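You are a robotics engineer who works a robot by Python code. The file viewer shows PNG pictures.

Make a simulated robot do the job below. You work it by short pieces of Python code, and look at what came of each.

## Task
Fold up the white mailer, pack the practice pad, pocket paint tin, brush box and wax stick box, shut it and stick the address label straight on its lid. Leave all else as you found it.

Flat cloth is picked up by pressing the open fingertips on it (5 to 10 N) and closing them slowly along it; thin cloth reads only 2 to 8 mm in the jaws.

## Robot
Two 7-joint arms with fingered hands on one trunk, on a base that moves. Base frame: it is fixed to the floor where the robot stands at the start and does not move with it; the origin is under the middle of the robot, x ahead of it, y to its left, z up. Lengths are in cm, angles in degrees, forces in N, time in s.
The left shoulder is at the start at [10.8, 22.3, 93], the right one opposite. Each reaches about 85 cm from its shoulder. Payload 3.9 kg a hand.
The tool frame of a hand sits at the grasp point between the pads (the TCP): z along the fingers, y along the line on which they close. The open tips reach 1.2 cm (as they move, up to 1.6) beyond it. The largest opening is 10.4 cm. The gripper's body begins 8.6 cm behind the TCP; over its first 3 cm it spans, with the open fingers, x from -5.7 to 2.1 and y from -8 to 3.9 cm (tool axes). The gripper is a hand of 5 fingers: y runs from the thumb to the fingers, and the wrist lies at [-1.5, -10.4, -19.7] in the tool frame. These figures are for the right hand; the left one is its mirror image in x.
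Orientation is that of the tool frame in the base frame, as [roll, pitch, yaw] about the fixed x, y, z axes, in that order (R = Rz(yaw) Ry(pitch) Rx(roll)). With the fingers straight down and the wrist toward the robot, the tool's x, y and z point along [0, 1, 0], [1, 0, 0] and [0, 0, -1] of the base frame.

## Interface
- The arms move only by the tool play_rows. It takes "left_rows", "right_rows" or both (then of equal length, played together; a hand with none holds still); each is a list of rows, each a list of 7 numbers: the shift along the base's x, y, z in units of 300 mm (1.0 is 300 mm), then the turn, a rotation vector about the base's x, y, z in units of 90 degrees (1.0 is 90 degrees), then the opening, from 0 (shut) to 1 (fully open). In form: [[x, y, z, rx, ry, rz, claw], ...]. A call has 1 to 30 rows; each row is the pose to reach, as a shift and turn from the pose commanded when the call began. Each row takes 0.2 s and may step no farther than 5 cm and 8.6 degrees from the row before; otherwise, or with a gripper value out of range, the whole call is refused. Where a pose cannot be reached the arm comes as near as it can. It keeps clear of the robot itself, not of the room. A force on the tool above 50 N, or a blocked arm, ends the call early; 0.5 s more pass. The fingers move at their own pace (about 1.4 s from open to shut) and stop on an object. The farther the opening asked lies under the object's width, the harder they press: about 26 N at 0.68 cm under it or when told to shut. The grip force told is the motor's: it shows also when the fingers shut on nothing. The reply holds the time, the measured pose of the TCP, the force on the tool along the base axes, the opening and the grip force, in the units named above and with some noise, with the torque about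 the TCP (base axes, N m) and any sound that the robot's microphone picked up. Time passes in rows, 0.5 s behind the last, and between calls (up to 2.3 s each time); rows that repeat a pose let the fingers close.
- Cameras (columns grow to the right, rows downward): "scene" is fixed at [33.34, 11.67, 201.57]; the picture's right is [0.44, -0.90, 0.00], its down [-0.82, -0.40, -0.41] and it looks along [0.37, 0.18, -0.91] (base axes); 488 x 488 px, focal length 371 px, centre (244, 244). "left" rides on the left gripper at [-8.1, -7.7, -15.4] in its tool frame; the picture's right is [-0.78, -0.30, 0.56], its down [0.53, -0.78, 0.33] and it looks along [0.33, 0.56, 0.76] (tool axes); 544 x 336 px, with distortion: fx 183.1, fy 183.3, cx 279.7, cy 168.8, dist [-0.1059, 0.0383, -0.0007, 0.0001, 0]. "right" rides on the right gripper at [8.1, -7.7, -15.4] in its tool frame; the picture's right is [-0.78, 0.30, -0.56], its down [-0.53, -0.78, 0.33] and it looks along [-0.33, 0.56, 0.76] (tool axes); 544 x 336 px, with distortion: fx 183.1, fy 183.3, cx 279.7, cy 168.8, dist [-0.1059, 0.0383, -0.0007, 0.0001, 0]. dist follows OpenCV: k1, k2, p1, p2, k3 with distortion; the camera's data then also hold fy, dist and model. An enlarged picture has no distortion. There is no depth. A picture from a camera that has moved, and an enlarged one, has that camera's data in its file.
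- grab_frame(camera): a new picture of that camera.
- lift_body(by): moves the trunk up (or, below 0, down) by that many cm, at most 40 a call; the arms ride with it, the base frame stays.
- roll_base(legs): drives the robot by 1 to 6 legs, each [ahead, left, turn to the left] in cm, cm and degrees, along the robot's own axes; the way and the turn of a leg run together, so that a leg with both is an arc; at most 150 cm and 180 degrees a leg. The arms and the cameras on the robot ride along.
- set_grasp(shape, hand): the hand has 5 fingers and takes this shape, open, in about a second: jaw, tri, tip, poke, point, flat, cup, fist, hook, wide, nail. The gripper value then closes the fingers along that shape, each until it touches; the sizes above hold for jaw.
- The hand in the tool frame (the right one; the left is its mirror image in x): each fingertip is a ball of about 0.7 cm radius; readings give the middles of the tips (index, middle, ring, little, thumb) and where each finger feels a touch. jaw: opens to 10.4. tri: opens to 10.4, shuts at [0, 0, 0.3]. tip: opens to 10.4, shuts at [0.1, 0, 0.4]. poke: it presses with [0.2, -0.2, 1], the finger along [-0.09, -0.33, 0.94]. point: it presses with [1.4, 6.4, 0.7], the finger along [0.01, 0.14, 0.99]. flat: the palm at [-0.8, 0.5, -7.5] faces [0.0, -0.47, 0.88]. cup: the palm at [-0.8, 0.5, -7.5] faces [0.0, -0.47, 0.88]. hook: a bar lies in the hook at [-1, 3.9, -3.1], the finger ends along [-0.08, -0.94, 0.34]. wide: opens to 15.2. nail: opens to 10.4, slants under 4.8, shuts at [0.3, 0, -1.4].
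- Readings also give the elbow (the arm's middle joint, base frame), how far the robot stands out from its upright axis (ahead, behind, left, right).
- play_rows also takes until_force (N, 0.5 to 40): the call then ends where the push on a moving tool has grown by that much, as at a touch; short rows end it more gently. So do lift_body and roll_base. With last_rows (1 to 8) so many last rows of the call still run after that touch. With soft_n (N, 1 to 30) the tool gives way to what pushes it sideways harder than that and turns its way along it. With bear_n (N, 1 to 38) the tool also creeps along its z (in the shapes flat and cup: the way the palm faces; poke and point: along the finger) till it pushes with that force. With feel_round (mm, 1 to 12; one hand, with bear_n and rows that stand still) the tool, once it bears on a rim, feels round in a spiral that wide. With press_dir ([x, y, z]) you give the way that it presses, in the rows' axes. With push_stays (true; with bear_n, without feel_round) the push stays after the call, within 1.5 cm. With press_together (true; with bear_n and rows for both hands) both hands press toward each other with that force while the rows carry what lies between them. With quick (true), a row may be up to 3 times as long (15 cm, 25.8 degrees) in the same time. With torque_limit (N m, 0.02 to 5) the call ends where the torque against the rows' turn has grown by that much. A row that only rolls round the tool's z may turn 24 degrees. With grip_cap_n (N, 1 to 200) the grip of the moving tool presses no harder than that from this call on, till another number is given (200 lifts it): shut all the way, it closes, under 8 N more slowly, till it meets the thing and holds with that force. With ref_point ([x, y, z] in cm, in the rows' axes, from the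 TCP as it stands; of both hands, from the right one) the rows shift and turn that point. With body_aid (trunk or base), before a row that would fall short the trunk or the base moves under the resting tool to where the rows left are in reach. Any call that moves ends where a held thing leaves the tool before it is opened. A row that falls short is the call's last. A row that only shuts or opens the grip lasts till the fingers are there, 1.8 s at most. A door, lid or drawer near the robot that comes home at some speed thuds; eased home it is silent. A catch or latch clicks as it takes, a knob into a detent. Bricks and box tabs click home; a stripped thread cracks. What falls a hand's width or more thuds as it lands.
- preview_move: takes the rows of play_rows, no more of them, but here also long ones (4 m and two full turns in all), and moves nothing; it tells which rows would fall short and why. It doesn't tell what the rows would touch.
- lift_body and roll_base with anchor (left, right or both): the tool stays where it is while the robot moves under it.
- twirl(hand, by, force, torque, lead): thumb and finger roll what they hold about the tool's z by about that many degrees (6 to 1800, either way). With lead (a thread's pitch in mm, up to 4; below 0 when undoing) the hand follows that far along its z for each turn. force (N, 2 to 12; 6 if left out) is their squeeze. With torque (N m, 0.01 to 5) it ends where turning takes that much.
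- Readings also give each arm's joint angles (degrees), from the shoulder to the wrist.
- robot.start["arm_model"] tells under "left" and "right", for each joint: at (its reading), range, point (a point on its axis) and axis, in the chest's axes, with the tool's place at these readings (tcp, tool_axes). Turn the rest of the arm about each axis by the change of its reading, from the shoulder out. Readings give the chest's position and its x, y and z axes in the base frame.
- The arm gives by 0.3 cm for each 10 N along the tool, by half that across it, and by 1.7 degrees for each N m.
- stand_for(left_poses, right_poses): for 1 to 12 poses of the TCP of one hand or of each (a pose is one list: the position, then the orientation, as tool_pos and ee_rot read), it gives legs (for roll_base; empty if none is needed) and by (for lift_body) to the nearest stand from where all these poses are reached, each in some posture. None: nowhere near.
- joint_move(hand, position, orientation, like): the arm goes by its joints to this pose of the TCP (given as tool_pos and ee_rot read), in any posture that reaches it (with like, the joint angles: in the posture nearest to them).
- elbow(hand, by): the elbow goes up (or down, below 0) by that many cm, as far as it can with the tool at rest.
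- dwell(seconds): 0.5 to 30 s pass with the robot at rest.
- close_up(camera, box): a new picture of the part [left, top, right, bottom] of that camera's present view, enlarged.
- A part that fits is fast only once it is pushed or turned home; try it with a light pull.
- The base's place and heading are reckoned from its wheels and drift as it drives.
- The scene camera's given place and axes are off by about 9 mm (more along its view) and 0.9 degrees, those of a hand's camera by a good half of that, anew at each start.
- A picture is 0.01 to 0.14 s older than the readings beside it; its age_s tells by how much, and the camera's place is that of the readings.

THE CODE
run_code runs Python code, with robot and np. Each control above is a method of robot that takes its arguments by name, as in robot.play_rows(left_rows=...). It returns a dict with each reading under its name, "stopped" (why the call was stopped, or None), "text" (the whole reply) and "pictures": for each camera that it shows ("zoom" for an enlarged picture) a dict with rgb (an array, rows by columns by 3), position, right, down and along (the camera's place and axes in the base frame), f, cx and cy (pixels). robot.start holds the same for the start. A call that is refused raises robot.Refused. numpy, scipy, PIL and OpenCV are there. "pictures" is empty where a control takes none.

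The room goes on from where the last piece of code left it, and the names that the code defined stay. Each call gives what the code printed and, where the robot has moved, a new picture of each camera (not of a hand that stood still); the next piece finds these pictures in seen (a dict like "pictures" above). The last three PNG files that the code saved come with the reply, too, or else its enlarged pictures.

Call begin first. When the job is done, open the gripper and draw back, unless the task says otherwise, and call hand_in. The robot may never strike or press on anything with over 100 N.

Request:
begin()

```text
The code runs in /workdir/runs/start0.
t: 0.0
left_tool_pos: [43.72, 31.87, 102.4]
left_ee_rot: [-179.8, 0.1, 89.9]
left_force: [0.2, -0.6, 0.2]
left_torque: [0.0, -0.03, 0.0]
left_width: 10.37
left_gripper_force: 0.1
left_shape: jaw
left_fingertips: [[-0.56, 5.78, 0.33], [1.13, 5.89, 0.46], [2.83, 6.07, 0.04], [4.21, 5.73, -1.87], [-0.03, -5.92, 0.2]]
left_joint angles: [131.1, 65.0, -50.6, 112.5, 93.2, -115.3, 45.8]
left_elbow: [24.48, 51.22, 99.83]
right_tool_pos: [43.67, -2.09, 103.52]
right_ee_rot: [-179.8, 0.2, 89.9]
right_force: [0.1, -0.2, -0.3]
right_torque: [0.02, 0.0, 0.0]
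right_width: 10.38
right_gripper_force: 0.0
right_shape: jaw
right_fingertips: [[0.73, 5.82, 0.26], [-1.11, 5.93, 0.42], [-2.74, 5.93, 0.01], [-4.29, 5.74, -1.89], [0.1, -5.83, 0.2]]
right_joint angles: [142.1, 18.0, -63.5, 103.9, -88.9, 115.3, -95.0]
right_elbow: [37.15, -30.78, 110.7]
trunk travel left (down, up): [-7.5, 31.6]
robot x, y, heading: [-0.02, -0.16, 0.2]
stands out: [51.3, 45.2, 59.2, 37.4]
chest position: [7.21, 0.17, 94.36]
chest axes: [[0.9376, -0.0005, -0.3478], [0.0, 1.0, -0.0014], [0.3478, 0.0014, 0.9376]]
at 0 s; pictures: scene, right, left
```

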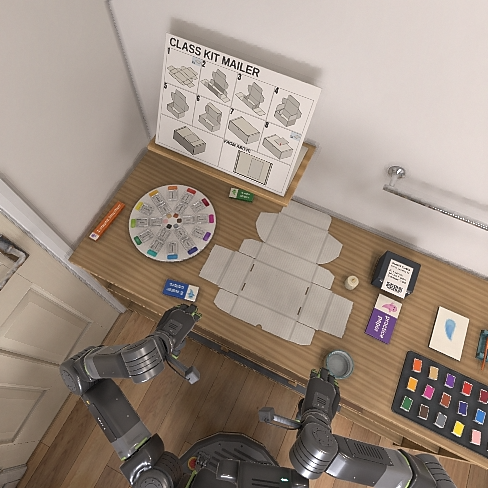

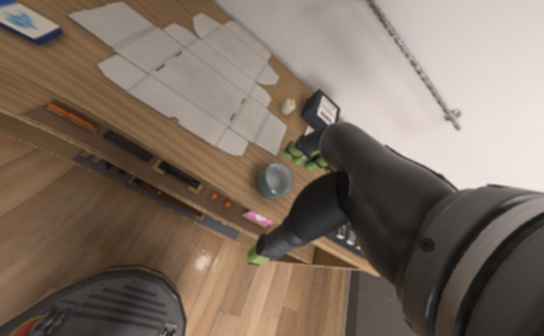

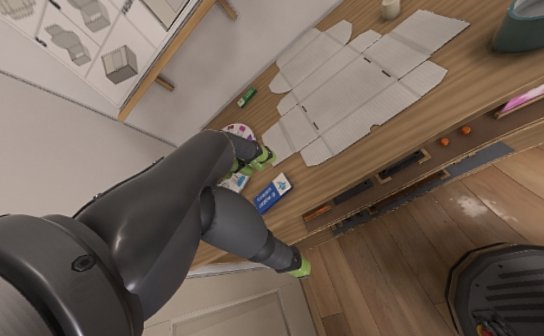

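```python
print(robot.start.keys())
print(robot.start['arm_model'])
for k,v in robot.start['pictures'].items():
    print(k,{a:b for a,b in v.items() if a!='rgb'})
from PIL import Image
def save(p,name):
    Image.fromarray(np.asarray(p['rgb']).astype(np.uint8)).save(name)
r=robot.close_up(camera='scene',box=[145,25,330,210]); print(r['text']); save(r['pictures']['zoom'],'board.png')
r=robot.close_up(camera='scene',box=[190,185,370,365]); save(r['pictures']['zoom'],'blank.png')
r=robot.close_up(camera='scene',box=[335,235,488,388]); save(r['pictures']['zoom'],'right.png')
print(r['pictures']['zoom']['rgb'].shape)
```

```text
dict_keys(['stopped', 'text', 't', 'left_tool_pos', 'left_ee_rot', 'left_force', 'left_torque', 'left_width', 'left_gripper_force', 'left_shape', 'left_fingertips', 'left_joint angles', 'left_elbow', 'right_tool_pos', 'right_ee_rot', 'right_force', 'right_torque', 'right_width', 'right_gripper_force', 'right_shape', 'right_fingertips', 'right_joint angles', 'right_elbow', 'trunk travel left (down, up)', 'robot x, y, heading', 'stands out', 'chest position', 'chest axes', 'pictures', 'arm_model'])
{'left': {'at': [131.12, 65.04, -50.63, 112.5, 93.15, -115.34, 45.83], 'range': [[-66.0, 170.0], [-23.0, 147.0], [-147.0, 147.0], [2.0, 144.0], [-164.0, 164.0], [-115.0, 115.0], [-172.0, 172.0]], 'point': [[3.74, 15.22, 0.02], [3.73, 22.17, 0.03], [6.84, 31.08, 2.78], [14.32, 51.21, 11.07], [14.79, 46.35, 19.66], [14.36, 33.0, 35.29], [19.0, 33.01, 32.33]], 'axis': [[0.0005, -1.0, -0.0014], [-0.6596, -0.0013, 0.7516], [-0.3167, -0.9064, -0.2796], [0.9423, -0.2669, -0.2021], [0.0209, 0.6493, -0.7602], [-0.3855, -0.6964, -0.6054], [-0.8427, -0.0016, 0.5384]], 'slides': [False, False, False, False, False, False, False], 'tcp': [31.03, 31.54, 20.45], 'tool_axes':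 [[-0.001, 1.0, 0.0014], [0.9371, 0.0005, 0.3489], [0.3489, 0.0017, -0.9371]]}, 'right': {'at': [142.12, 18.04, -63.53, 103.92, -88.86, 115.28, -95.01], 'range': [[-66.0, 170.0], [-23.0, 147.0], [-147.0, 147.0], [2.0, 144.0], [-164.0, 164.0], [-115.0, 115.0], [-172.0, 172.0]], 'point': [[3.75, -15.49, -0.02], [3.75, -22.44, -0.03], [9.48, -25.49, 7.36], [22.46, -30.91, 25.58], [20.42, -22.39, 30.16], [13.88, -3.88, 36.28], [18.52, -3.87, 33.32]], 'axis': [[0.0005, -1.0, -0.0014], [0.7909, 0.0012, -0.612], [0.5821, -0.3103, 0.7516], [-0.7922, -0.4248, 0.4381], [-0.3179, 0.9001, 0.2979], [-0.5366, 0.0882, -0.8392], [0.8426, 0.0015, -0.5386]], 'slides': [False, False, False, False, False, False, False], 'tcp': [30.55, -2.34, 21.44], 'tool_axes': [[-0.0008, 1.0, 0.0015], [0.9372, 0.0002, 0.3488], [0.3488, 0.0017, -0.9372]]}}
scene {'position': array([ 33.34,  11.67, 201.57]), 'right': array([ 0.44 , -0.898,  0.   ]), 'down': array([-0.8181, -0.4008, -0.4123]), 'along': array([ 0.3703,  0.1814, -0.911 ]), 'f': 371.1, 'cx': 244.0, 'cy': 244.0, 'age_s': 0.094}
right {'position': array([ 35.94,   6.07, 118.92]), 'right': array([ 0.2961, -0.7757,  0.5573]), 'down': array([-0.7773, -0.5348, -0.3314]), 'along': array([ 0.5551, -0.335 , -0.7612]), 'f': 183.1, 'cx': 279.7, 'cy': 168.8, 'fy': 183.3, 'dist': array([-1.059e-01,  3.830e-02, -7.000e-04,  1.000e-04,  0.000e+00]), 'model': 'radial', 'age_s': 0.026}
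left {'position': array([ 36.14,  23.57, 117.8 ]), 'right': array([-0.2964, -0.7765, -0.556 ]), 'down': array([-0.7769,  0.5347, -0.3324]), 'along': array([ 0.5555,  0.3334, -0.7618]), 'f': 183.1, 'cx': 279.7, 'cy': 168.8, 'fy': 183.3, 'dist': array([-1.059e-01,  3.830e-02, -7.000e-04,  1.000e-04,  0.000e+00]), 'model': 'radial', 'age_s': 0.044}
2.64 times; it has an f, cx and cy of its own
(488, 488, 3)
at 0 s; pictures: board.png, blank.png, right.png
```

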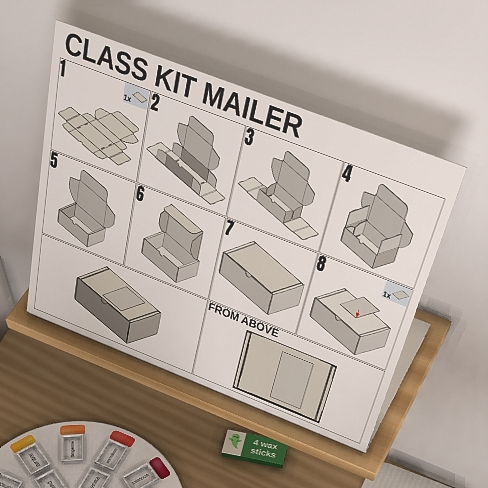

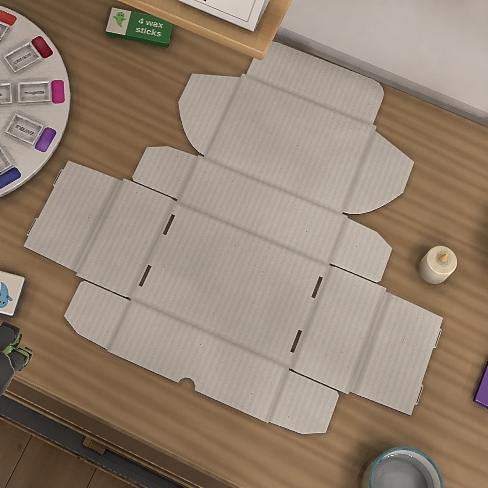

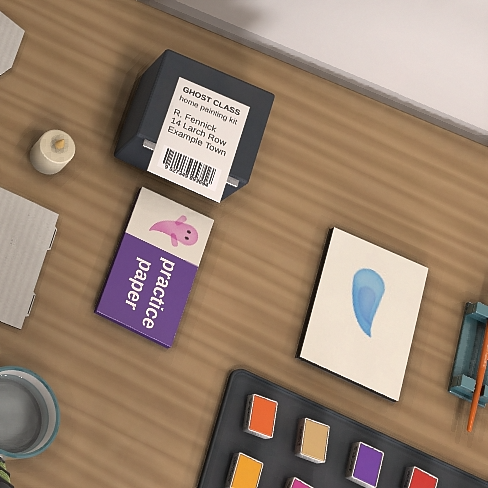

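```python
import cv2
def zoom(cam,box,name=None,up=1):
    r=robot.close_up(camera=cam,box=[int(b) for b in box]); p=r['pictures']['zoom']
    if name:
        im=np.asarray(p['rgb']).astype(np.uint8)
        if up!=1: im=cv2.resize(im,None,fx=up,fy=up,interpolation=cv2.INTER_CUBIC)
        Image.fromarray(im).save(name)
    return p
zoom('scene',[160,45,240,125],'b1.png',2)
zoom('scene',[225,65,315,155],'b2.png',2)
zoom('scene',[165,110,295,200],'b3.png',2)
```

```text
at 0 s; pictures: b1.png, b2.png, b3.png
```

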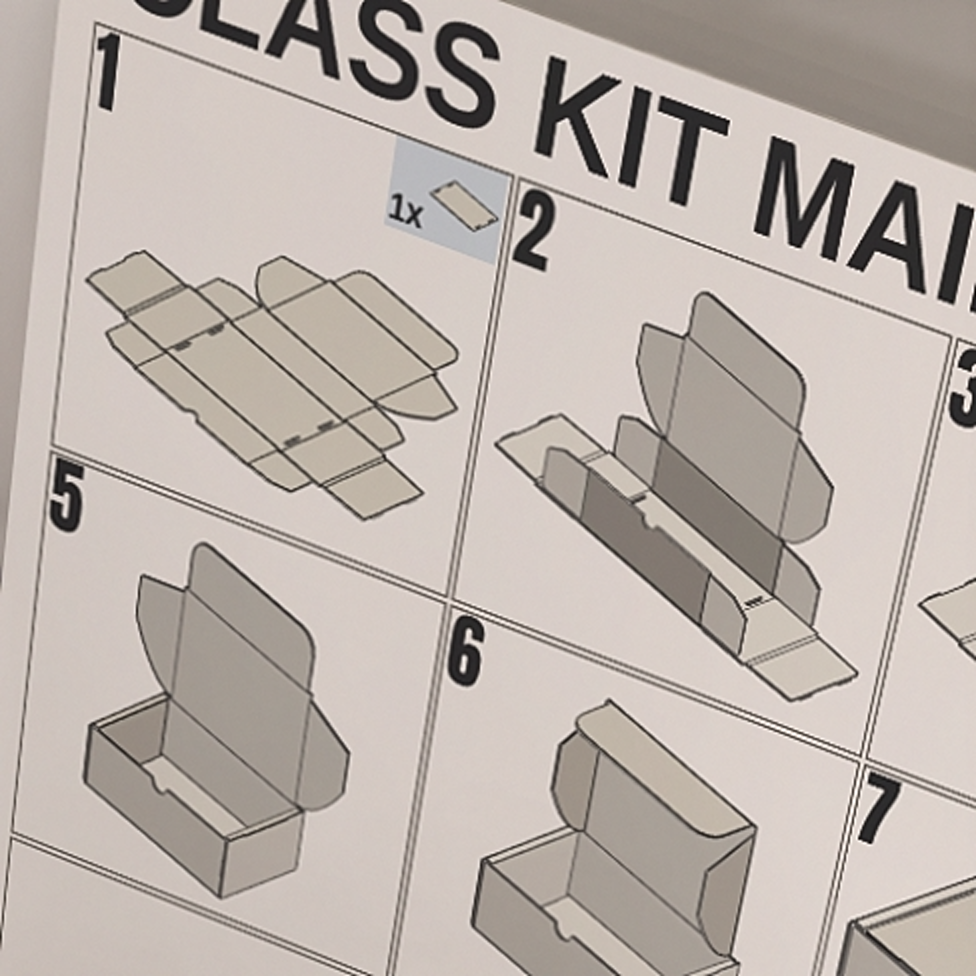

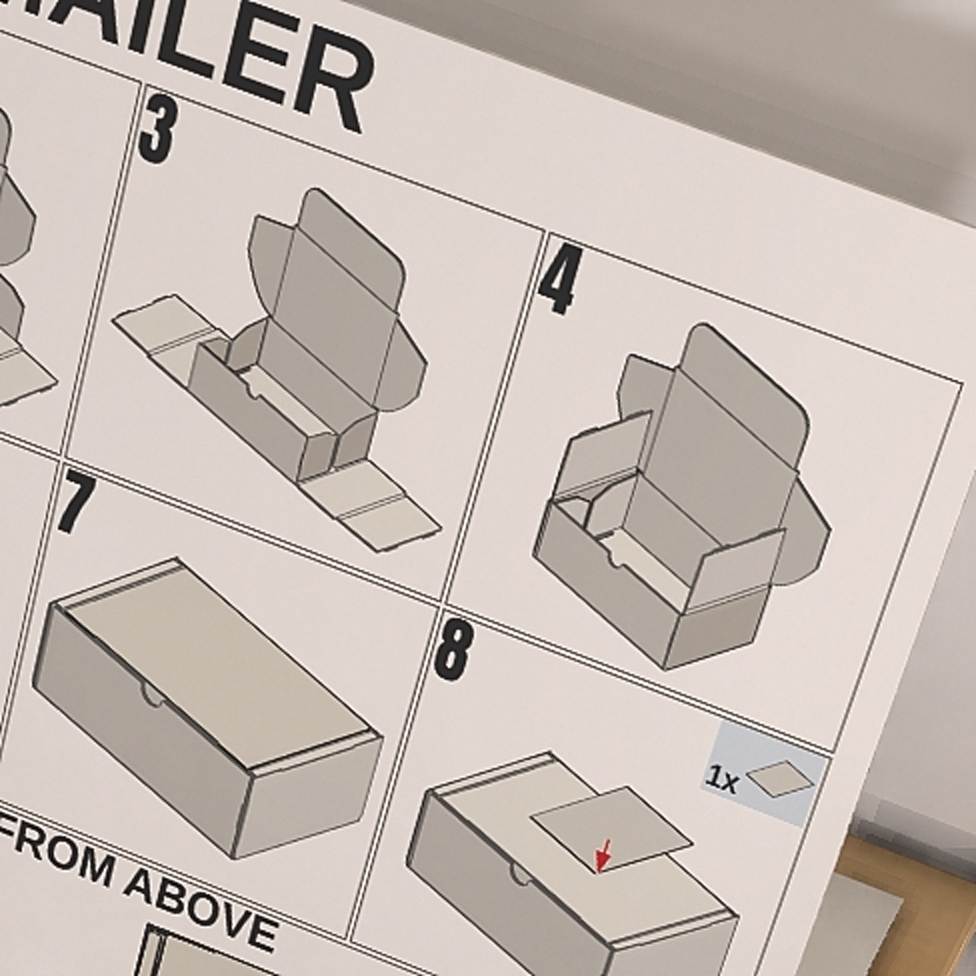

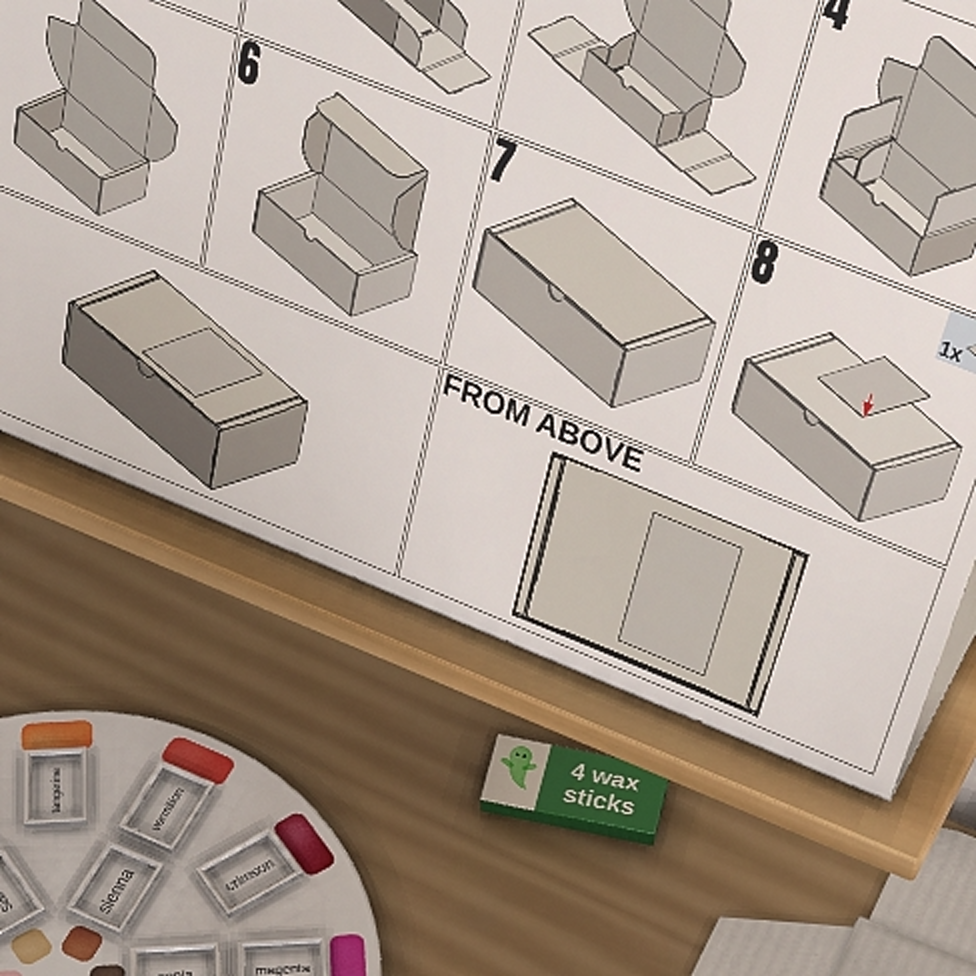

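```python
zoom('scene',[70,175,220,325],'l1.png',2)
zoom('scene',[150,260,220,330],'l2.png',1)
zoom('scene',[360,330,488,488],'l3.png',1.5)
```

```text
at 0 s; pictures: l1.png, l2.png, l3.png
```

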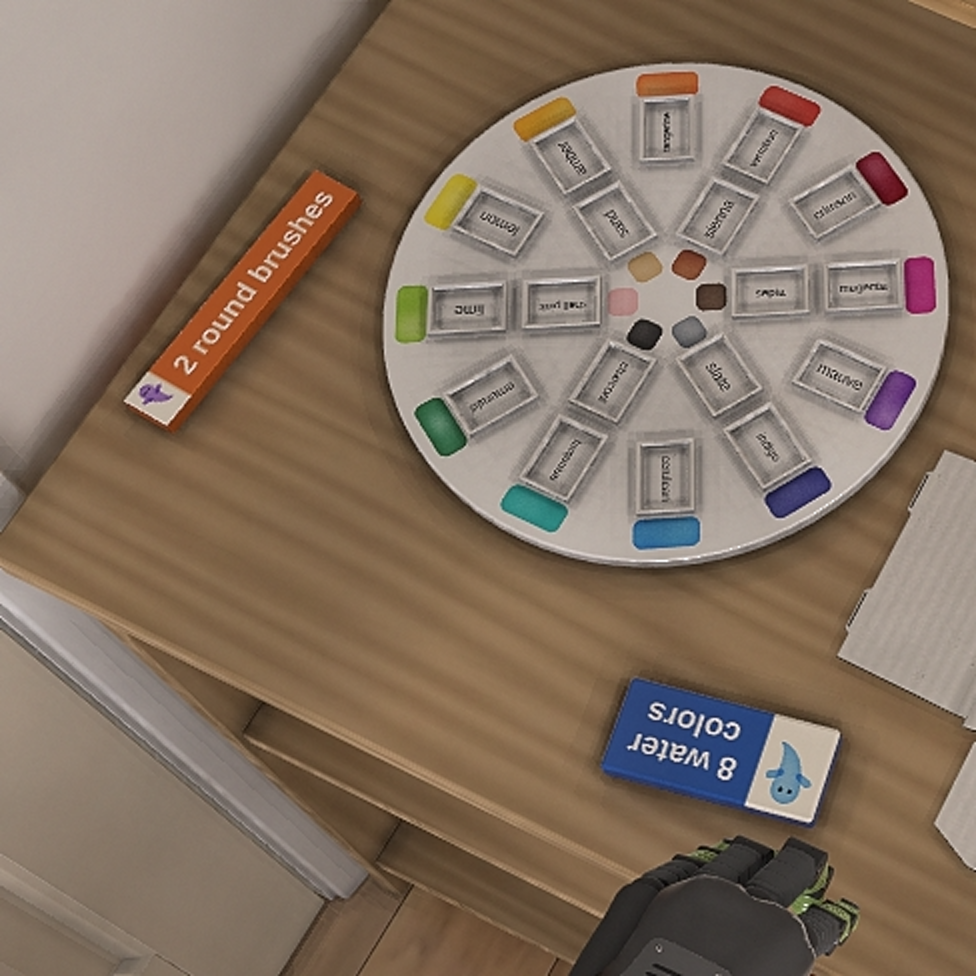

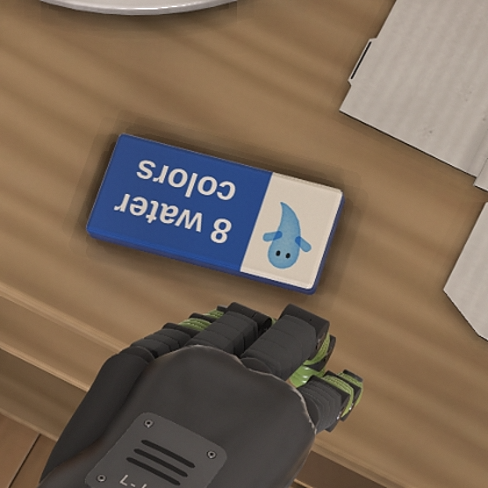

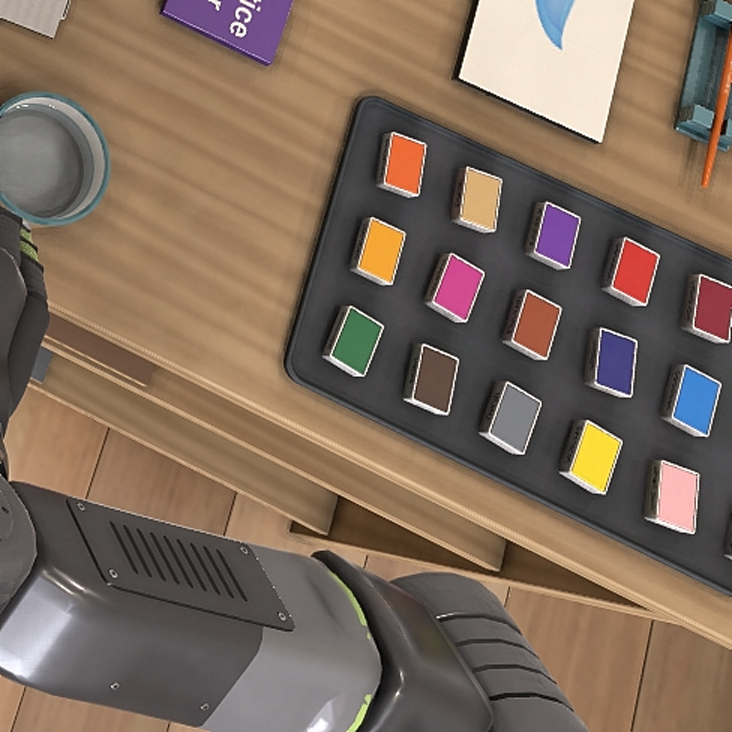

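```python
from scipy.spatial.transform import Rotation as Rot
np.set_printoptions(precision=2,suppress=True,linewidth=160)
def ray(p,u,v):
    if 'dist' in p and p.get('dist') is not None:
        K=np.array([[p['f'],0,p['cx']],[0,p.get('fy',p['f']),p['cy']],[0,0,1.]])
        xy=cv2.undistortPointsIter(np.array([[[u,v]]],float),K,np.array(p['dist'],float),None,None,(3,100,1e-9))[0,0]
    else:
        xy=[(u-p['cx'])/p['f'],(v-p['cy'])/p['f']]
    d=np.array(p['right'])*xy[0]+np.array(p['down'])*xy[1]+np.array(p['along'])
    return np.array(p['position'],float),d/np.linalg.norm(d)
def onz(p,u,v,z):
    o,d=ray(p,u,v); return o+d*(z-o[2])/d[2]
def proj(p,P):
    P=np.atleast_2d(np.array(P,float))-np.array(p['position'])
    X=np.c_[P@np.array(p['right']),P@np.array(p['down']),P@np.array(p['along'])]
    x=X[:,0]/X[:,2];y=X[:,1]/X[:,2]
    if 'dist' in p and p.get('dist') is not None:
        k1,k2,p1,p2,k3=p['dist'];r2=x*x+y*y;g=1+k1*r2+k2*r2**2+k3*r2**3
        x,y=x*g+2*p1*x*y+p2*(r2+2*x*x),y*g+p1*(r2+2*y*y)+2*p2*x*y
    return np.c_[x*p['f']+p['cx'],y*p.get('fy',p['f'])+p['cy']]
def tri(obs):
    A=np.zeros((3,3));b=np.zeros(3);rs=[ray(*o) for o in obs]
    for o,d in rs:
        M=np.eye(3)-np.outer(d,d);A+=M;b+=M@o
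    P=np.linalg.solve(A,b)
    return P,[round(float(np.linalg.norm(np.cross(P-o,d))),2) for o,d in rs]
zs=zoom('scene',[190,185,370,365],'zs.png',2)
zl=zoom('left',[250,0,480,180],'zl.png',2)
zr=zoom('right',[60,0,300,170],'zr.png',2)
for z in (zs,zl,zr): print(z['rgb'].shape,{a:b for a,b in z.items() if a!='rgb'})
```

```text
(488, 488, 3) {'position': array([ 33.34,  11.67, 201.57]), 'right': array([ 0.44, -0.9 ,  0.  ]), 'down': array([-0.82, -0.4 , -0.41]), 'along': array([ 0.37,  0.18, -0.91]), 'f': 1006.0, 'cx': 146.4, 'cy': 160.0, 'age_s': 0.094}
(333, 544, 3) {'position': array([ 36.14,  23.57, 117.8 ]), 'right': array([-0.3 , -0.78, -0.56]), 'down': array([-0.78,  0.53, -0.33]), 'along': array([ 0.56,  0.33, -0.76]), 'f': 314.9, 'cx': 113.6, 'cy': 311.6, 'age_s': 0.044}
(333, 544, 3) {'position': array([ 35.94,   6.07, 118.92]), 'right': array([ 0.3 , -0.78,  0.56]), 'down': array([-0.78, -0.53, -0.33]), 'along': array([ 0.56, -0.34, -0.76]), 'f': 333.1, 'cx': 467.2, 'cy': 329.9, 'age_s': 0.026}
at 0 s; pictures: zs.png, zl.png, zr.png
```

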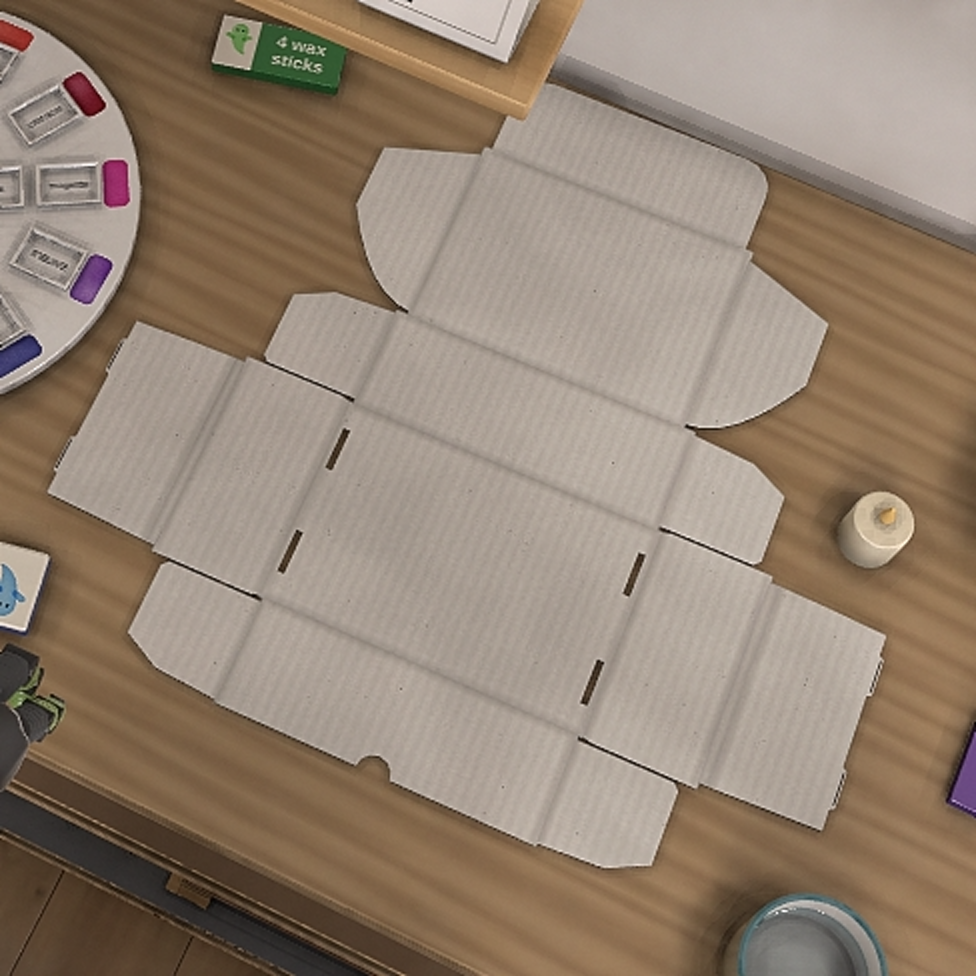

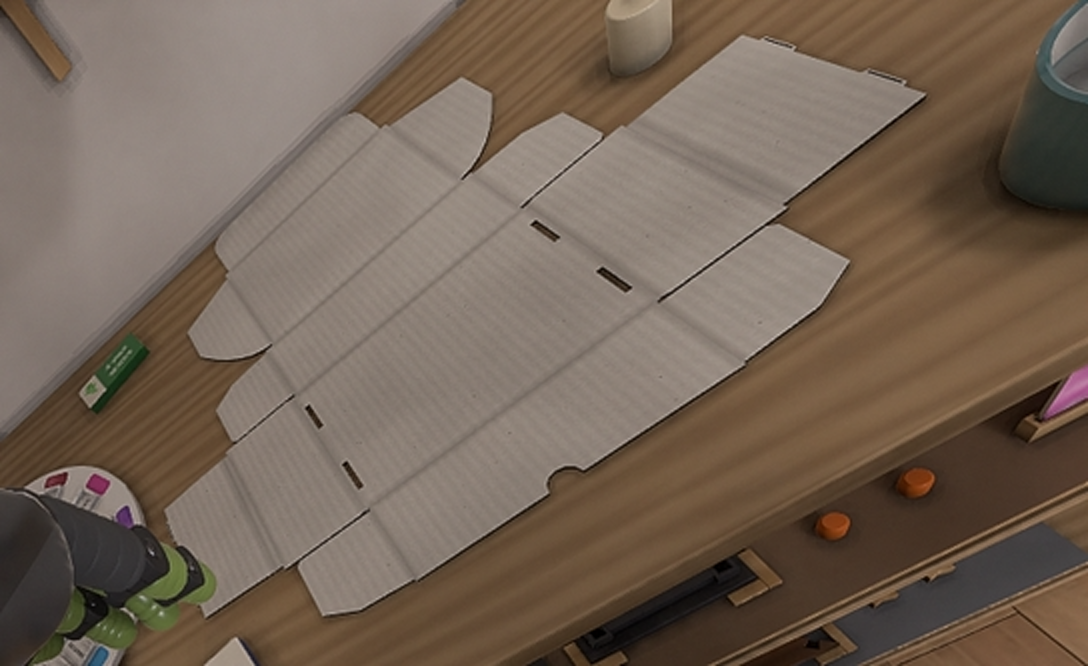

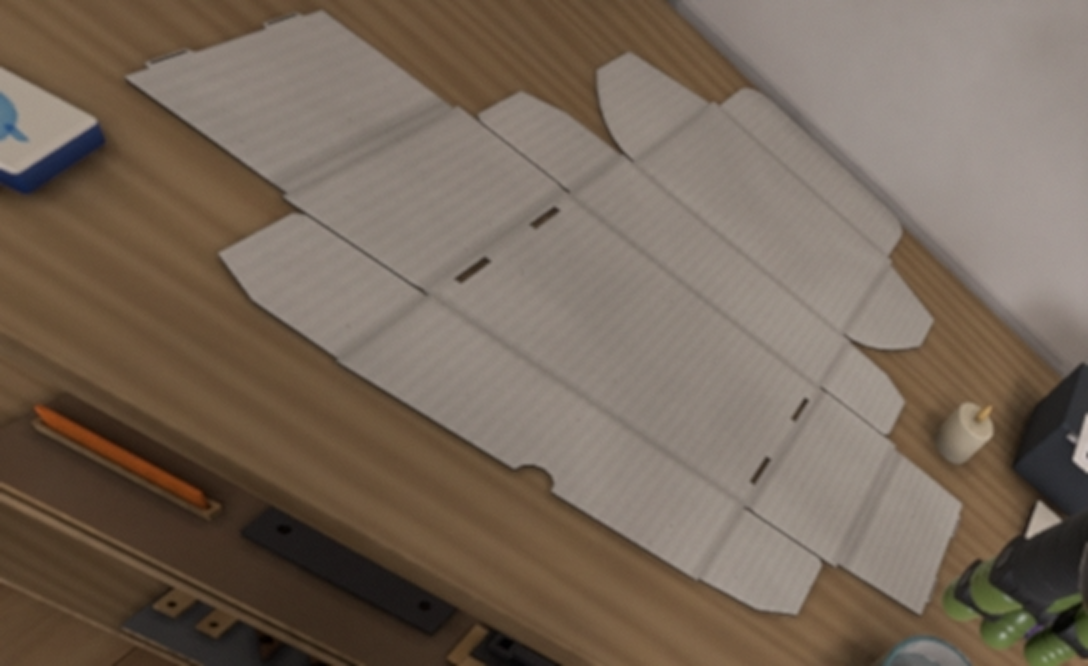

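```python
pts={'slotLB':((338,449),(313,416),(545,217)),'slotLF':((290,551),(352,474),(473,269)),
'slotRB':((634,574),(545,230),(800,409)),'slotRF':((592,682),(614,279),(761,470)),
'RFcorner':((822,830),(926,95),(921,612)),'RBcorner':((885,636),(745,35),(961,507)),
'LFcorner':((48,492),(207,616),(126,77)),'earLF':((128,632),(324,615),(220,256))}
for k,(a,b,c) in pts.items():
    o=[(zs,a[0]/2,a[1]/2),(zl,b[0]/2,b[1]/2),(zr,c[0]/2,c[1]/2)]
    print(k,*tri(o),tri(o[1:])[0])
```

```text
slotLB [75.66 27.48 80.59] [1.67, 1.26, 0.43] [73.89 26.1  82.23]
slotLF [68.22 27.27 80.61] [1.64, 1.22, 0.46] [66.92 25.96 82.12]
slotRB [75.17  7.61 81.8 ] [1.53, 1.12, 0.42] [73.53  7.16 82.98]
slotRF [67.71  7.44 82.1 ] [1.42, 0.98, 0.5] [66.81  6.92 82.74]
RFcorner [65.16 -7.32 82.64] [1.05, 0.96, 0.21] [64.05 -7.13 83.48]
RBcorner [77.85 -7.31 81.96] [1.48, 1.16, 0.34] [75.53 -6.89 83.5 ]
LFcorner [65.93 43.37 79.14] [1.6, 1.36, 0.35] [64.1  40.69 81.88]
earLF [59.75 34.27 79.49] [1.59, 1.27, 0.41] [58.63 32.48 81.6 ]
at 0 s; pictures: none, as the robot has not moved
```

```python
def ortho(p,z,xr,yr,s=10,name=None,grid=5,ret=False):
    # top view: up = +x, left = +y
    H=int((xr[1]-xr[0])*s);W=int((yr[1]-yr[0])*s)
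    X=xr[1]-(np.arange(H)+.5)/s;Y=yr[1]-(np.arange(W)+.5)/s
    XX,YY=np.meshgrid(X,Y,indexing='ij')
    P=np.c_[XX.ravel(),YY.ravel(),np.full(XX.size,z)]
    uv=proj(p,P).astype(np.float32)-0.5
    beh=((P-p['position'])@p['along'])<1
    uv[beh]=-10
    im=cv2.remap(np.asarray(p['rgb']).astype(np.uint8),uv[:,0].reshape(H,W),uv[:,1].reshape(H,W),cv2.INTER_CUBIC)
    if grid:
        ov=im.copy()
        for x in np.arange(np.ceil(xr[0]/grid)*grid,xr[1],grid):
            r=int((xr[1]-x)*s);cv2.line(ov,(0,r),(W,r),(0,255,255),1)
        for y in np.arange(np.ceil(yr[0]/grid)*grid,yr[1],grid):
            c=int((yr[1]-y)*s);cv2.line(ov,(c,0),(c,H),(0,255,255),1)
        im=cv2.addWeighted(ov,.3,im,.7,0)
        for x in np.arange(np.ceil(xr[0]/grid)*grid,xr[1],grid):
            r=int((xr[1]-x)*s);cv2.putText(im,'%g'%x,(2,r-2),0,.4,(255,255,0),1)
        for y in np.arange(np.ceil(yr[0]/grid)*grid,yr[1],grid):
            c=int((yr[1]-y)*s);cv2.putText(im,'%g'%y,(c+2,12),0,.4,(255,255,0),1)
    if name: Image.fromarray(im).save(name)
    if ret: return im
sc=zoom('scene',[40,100,488,488])
ortho(sc,82,(35,115),(-60,95),8,'o1.png')
ortho(zs,82,(50,110),(-15,50),16,'o2.png')
```

```text
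at 0 s; pictures: o1.png, o2.png
```

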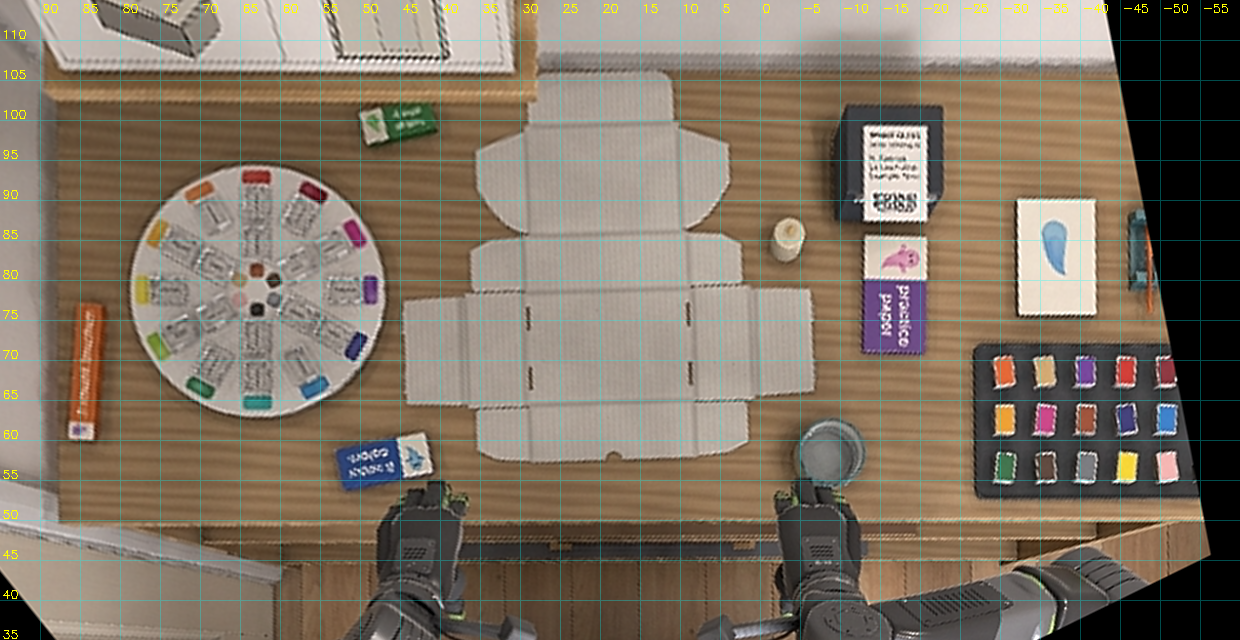

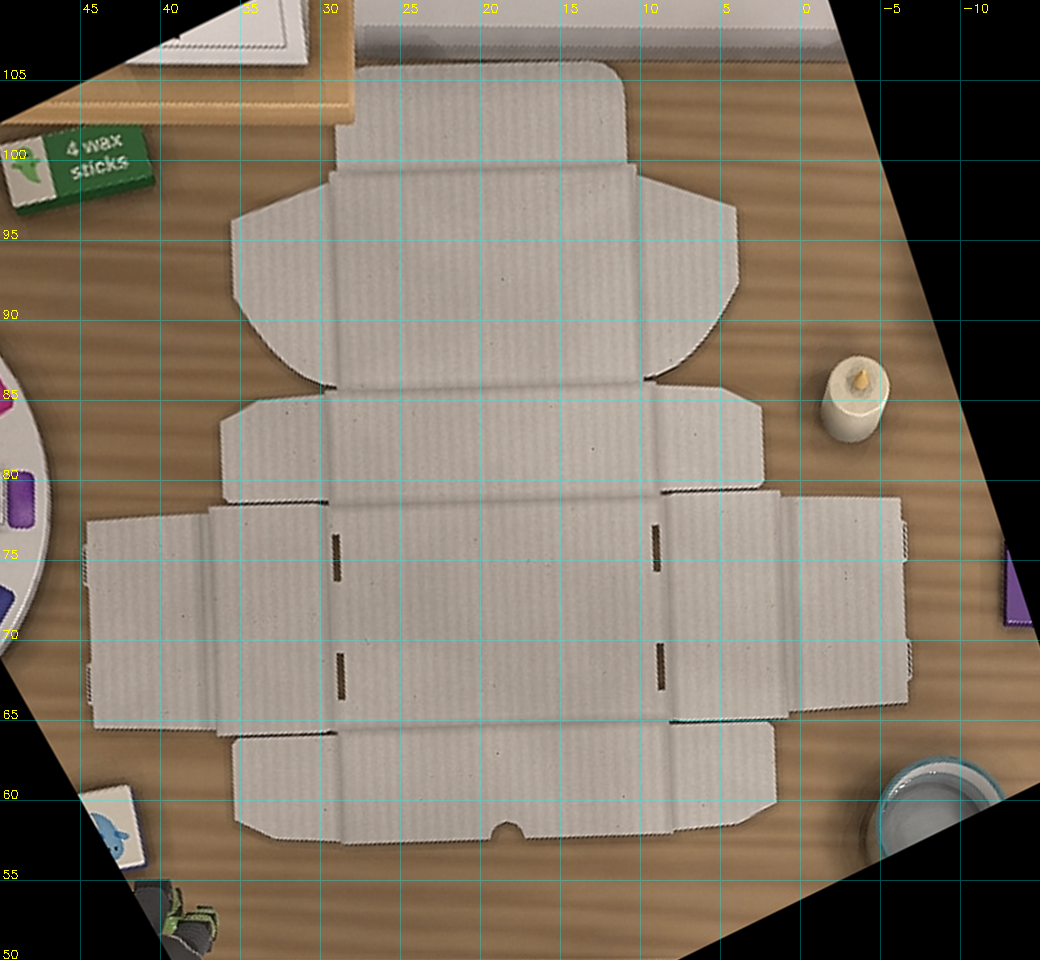

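```python
import time
S=dict(robot.start)
def RR(rpy): return Rot.from_euler('xyz',rpy,degrees=True)
def meas(h): return np.array(S[h+'_tool_pos'],float),RR(S[h+'_ee_rot'])
cmd={h:list(meas(h))+[1.0] for h in ('left','right')}
def upd(r):
    for k,v in r.items():
        if k!='pictures': S[k]=v
    return r
def sync(h=None):
    for k in ([h] if h else ('left','right')):
        cmd[k][0],cmd[k][1]=meas(k)
def st(h=None):
    for k in ([h] if h else ('left','right')):
        print(k,'p',S[k+'_tool_pos'],'r',S[k+'_ee_rot'],'F',S[k+'_force'],'w',S[k+'_width'],'g',S[k+'_gripper_force'],'j',np.round(S[k+'_joint angles']).astype(int).tolist())
def frame(z,y):
    z=np.array(z,float);z/=np.linalg.norm(z);y=np.array(y,float);y-=z*(y@z);y/=np.linalg.norm(y)
    return Rot.from_matrix(np.c_[np.cross(y,z),y,z])
DOWN=frame([0,0,-1],[1,0,0])
def rx(a): return Rot.from_euler('x',a,degrees=True)
def ry(a): return Rot.from_euler('y',a,degrees=True)
def rz(a): return Rot.from_euler('z',a,degrees=True)
def rpy(R): return R.as_euler('xyz',degrees=True).tolist()
def nsteps(a,b,step,astep):
    return max(1,int(np.ceil(max(np.linalg.norm(b[0]-a[0])/step,np.degrees((b[1]*a[1].inv()).magnitude())/astep)-1e-6)))
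def interp(a,b,n):
    rv=(b[1]*a[1].inv()).as_rotvec()
    return [(a[0]+(b[0]-a[0])*t,Rot.from_rotvec(rv*t)*a[1],b[2]) for t in np.arange(1,n+1)/n]
def fill(w,prev):
    w=list(w)+[None]*(3-len(w))
    return (prev[0] if w[0] is None else np.array(w[0],float), prev[1] if w[1] is None else w[1], prev[2] if w[2] is None else w[2])
def torows(h,poses):
    p0,R0,_=cmd[h]
    return [list(map(float,np.r_[(p-p0)/30,(R*R0.inv()).as_rotvec()/(np.pi/2),c])) for p,R,c in poses]
def plan(L=None,R=None,step=3,astep=7,hold=0):
    W={h:w for h,w in (('left',L),('right',R)) if w is not None}
    n=max(len(w) for w in W.values())
    prev={h:tuple(cmd[h]) for h in W};out={h:[] for h in W}
    for i in range(n):
        nx={h:(fill(W[h][i],prev[h]) if i<len(W[h]) else prev[h]) for h in W}
        k=max(nsteps(prev[h],nx[h],step,astep) for h in W)
        for h in W: out[h]+=interp(prev[h],nx[h],k)
        prev=nx
    for h in W: out[h]+=[prev[h]]*hold
    return out
def go(L=None,R=None,step=3,astep=7,hold=0,v=True,**kw):
    out=plan(L,R,step,astep,hold);N=len(next(iter(out.values())))
    for i in range(0,N,30):
        a={h+'_rows':torows(h,out[h][i:i+30]) for h in out}
        r=upd(robot.play_rows(**a,**kw))
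        bad=bool(r['stopped'])
        for h in out:
            e=out[h][i:i+30][-1];cmd[h]=list(e)
            p,Rm=meas(h);d=np.linalg.norm(p-e[0]);da=np.degrees((Rm*e[1].inv()).magnitude())
            if r['stopped'] or 'bear_n' in kw or 'soft_n' in kw: sync(h)
            elif d>1.2 or da>4: print('!!',h,'off',round(d,2),round(da,1));bad=True
        extra=[l for l in r['text'].split('\n') if l.split(':')[0] not in robot.start and not l.startswith('at ')]
        if extra and v: print('  >',' | '.join(extra))
        if bad: break
    if v:
        if r['stopped']: print('STOP',r['stopped'])
        for h in out: st(h)
    return r
def prev(L=None,R=None):
    out=plan(L,R,1e3,170)
    r=robot.preview_move(**{h+'_rows':torows(h,out[h]) for h in out});print(r['text'])
    return r
r=robot.stand_for(left_poses=[[70,25,85,180,0,90],[90,30,90,180,0,90],[58,30,85,180,0,90]],right_poses=[[70,10,85,180,0,90],[90,10,90,180,0,90],[58,10,85,180,0,90]]);print(r['text'])
prev(L=[([60,30,102],DOWN)],R=[([60,5,102],DOWN)])
```

```text
legs: [[22.5, 7.5, 0.0], [0.0, 0.0, 15.0]]
by: 0.0
every row is in reach
left fingertips at the last pose, as now bent (base frame): [[65.7, 29.3, 101.8], [65.8, 31.0, 101.7], [65.9, 32.7, 102.1], [65.6, 34.2, 104.0], [54.0, 29.8, 101.9]]
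right fingertips at the last pose, as now bent (base frame): [[65.6, 5.6, 101.9], [65.8, 3.9, 101.8], [65.8, 2.2, 102.2], [65.6, 0.6, 104.0], [53.9, 4.9, 101.9]]
at 0 s; pictures: scene
```

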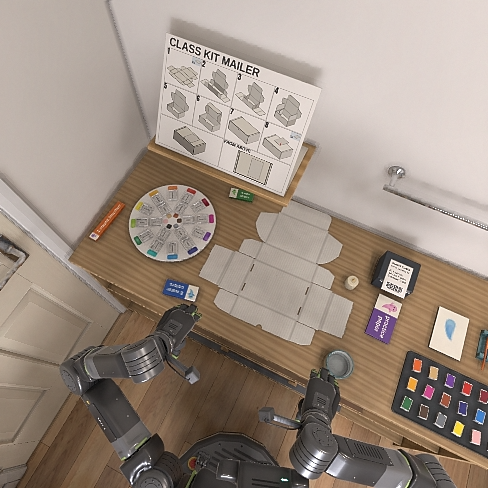

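```python
P0=robot.start['pictures']
for z in (10,20,30,40): print(z,'base front',onz(P0['scene'],228,432,z),onz(P0['left'],447,283,z),onz(P0['right'],150,268,z))
for z in (90,100,110): print('handle',onz(P0['scene'],22,256,z))
print('door bottom',onz(P0['scene'],20,460,0),onz(P0['scene'],120,315,0))
zoom('scene',[100,300,340,488],'a.png',2)
zoom('left',[280,80,544,336],'b.png',2)
```

```text
10 base front [22.54 14.59 10.  ] [17.85 18.49 10.  ] [26.43  1.56 10.  ]
20 base front [23.11 14.44 20.  ] [19.54 18.96 20.  ] [27.3   1.97 20.  ]
30 base front [23.67 14.29 30.  ] [21.24 19.43 30.  ] [28.17  2.39 30.  ]
40 base front [24.23 14.13 40.  ] [22.94 19.9  40.  ] [29.05  2.8  40.  ]
handle [43.07 96.84 90.  ]
handle [ 42.2   89.21 100.  ]
handle [ 41.33  81.58 110.  ]
door bottom [-31.71  97.51   0.  ] [46.93 94.09  0.  ]
at 0 s; pictures: a.png, b.png
```

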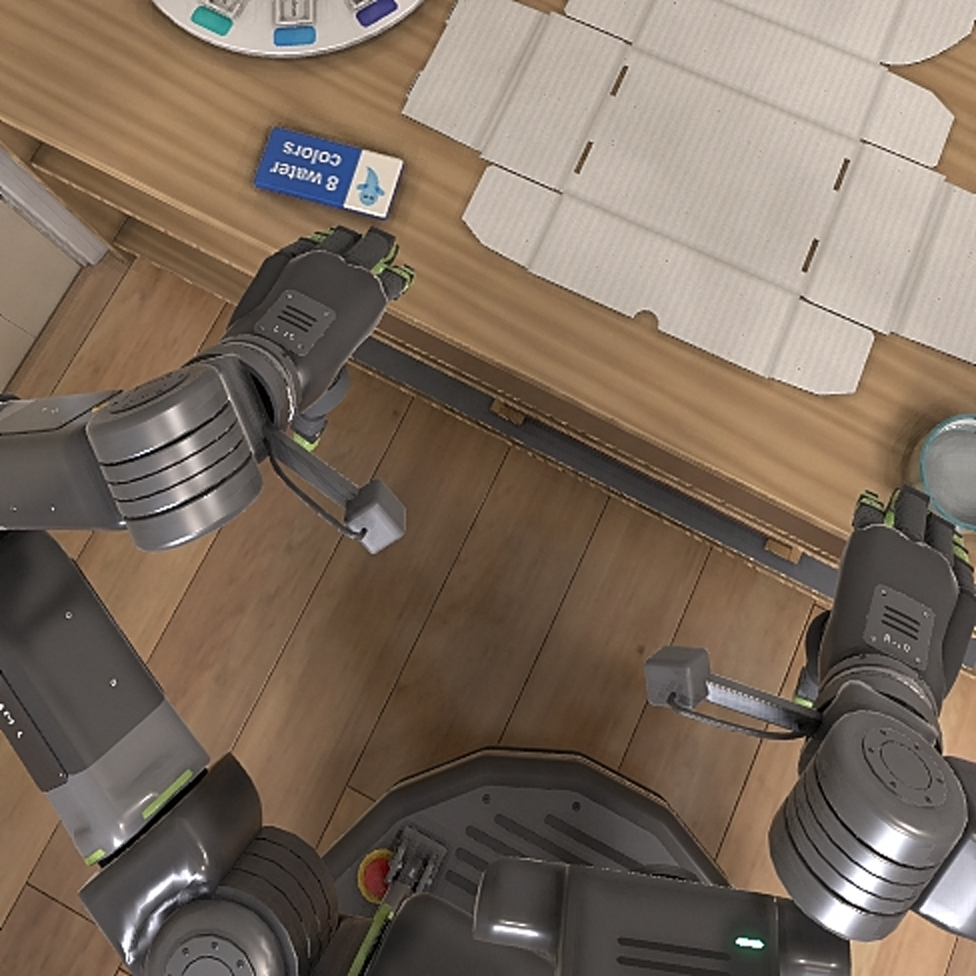

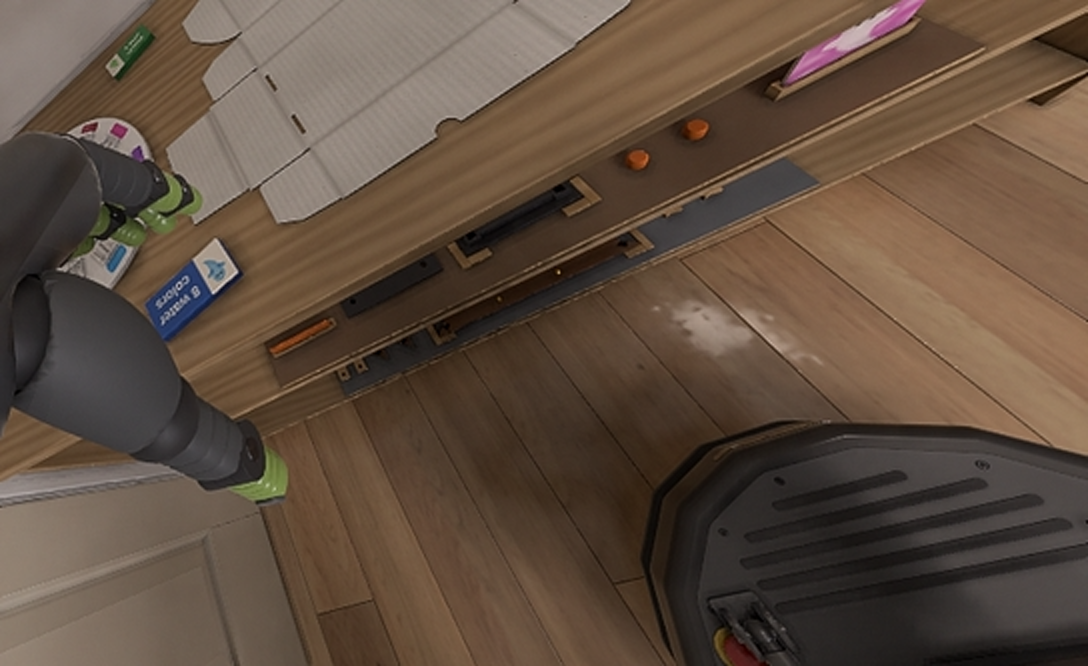

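```python
r=upd(robot.lift_body(by=15));print(r['text'])
r=upd(robot.roll_base(legs=[[12,17.5,-0.2]]));print(r['text']);sync()
```

```text
t: 2.5
left_tool_pos: [43.78, 31.79, 117.27]
left_ee_rot: [-179.8, -0.1, 90.0]
left_force: [-1.2, 0.1, -0.6]
left_torque: [0.0, 0.0, 0.02]
left_width: 10.37
left_gripper_force: 0.0
left_shape: jaw
left_fingertips: [[-0.56, 5.78, 0.33], [1.13, 5.89, 0.46], [2.83, 6.07, 0.04], [4.21, 5.73, -1.87], [-0.03, -5.92, 0.2]]
left_joint angles: [100.4, 57.0, -40.3, 106.2, 78.5, -115.1, 39.2]
left_elbow: [22.54, 49.12, 113.54]
right_tool_pos: [43.71, -2.04, 118.47]
right_ee_rot: [-179.7, 0.1, 89.9]
right_force: [0.1, 0.8, 0.3]
right_torque: [0.01, -0.02, -0.01]
right_width: 10.38
right_gripper_force: 0.1
right_shape: jaw
right_fingertips: [[0.73, 5.82, 0.26], [-1.11, 5.93, 0.42], [-2.74, 5.93, 0.01], [-4.29, 5.74, -1.89], [0.1, -5.83, 0.2]]
right_joint angles: [124.1, 19.4, -71.1, 98.0, -96.0, 106.8, -103.6]
right_elbow: [31.19, -31.3, 126.49]
trunk travel left (down, up): [-22.5, 16.6]
robot x, y, heading: [-0.02, -0.16, 0.2]
stands out: [51.4, 40.4, 57.2, 38.0]
chest position: [0.09, 0.09, 110.98]
chest axes: [[0.9949, -0.0002, -0.1012], [0.0, 1.0, -0.0015], [0.1012, 0.0015, 0.9949]]
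t: 4.8
left_tool_pos: [55.88, 49.41, 117.29]
left_ee_rot: [-179.9, -0.1, 90.1]
left_force: [-0.2, 0.1, 0.3]
left_torque: [0.01, -0.01, 0.03]
left_width: 10.37
left_gripper_force: 0.0
left_shape: jaw
left_fingertips: [[-0.56, 5.78, 0.33], [1.13, 5.89, 0.46], [2.83, 6.07, 0.04], [4.21, 5.73, -1.87], [-0.03, -5.92, 0.2]]
left_joint angles: [100.5, 56.9, -40.3, 106.3, 78.5, -115.2, 39.3]
left_elbow: [34.63, 66.78, 113.88]
right_tool_pos: [55.81, 15.64, 118.53]
right_ee_rot: [-179.9, -0.1, 90.0]
right_force: [0.6, -0.2, 0.6]
right_torque: [-0.03, -0.03, -0.01]
right_width: 10.38
right_gripper_force: 0.1
right_shape: jaw
right_fingertips: [[0.73, 5.82, 0.26], [-1.11, 5.93, 0.42], [-2.74, 5.93, 0.01], [-4.29, 5.74, -1.89], [0.1, -5.83, 0.2]]
right_joint angles: [124.2, 19.5, -71.0, 98.1, -95.9, 106.9, -103.5]
right_elbow: [43.76, -13.65, 126.41]
trunk travel left (down, up): [-22.6, 16.6]
robot x, y, heading: [12.34, 17.86, 0.2]
stands out: [51.4, 40.4, 57.1, 38.1]
chest position: [12.24, 17.84, 110.9]
chest axes: [[0.9949, 0.0006, -0.1006], [-0.0007, 1.0, -0.0012], [0.1006, 0.0013, 0.9949]]
at 5 s; pictures: scene, right, left
```

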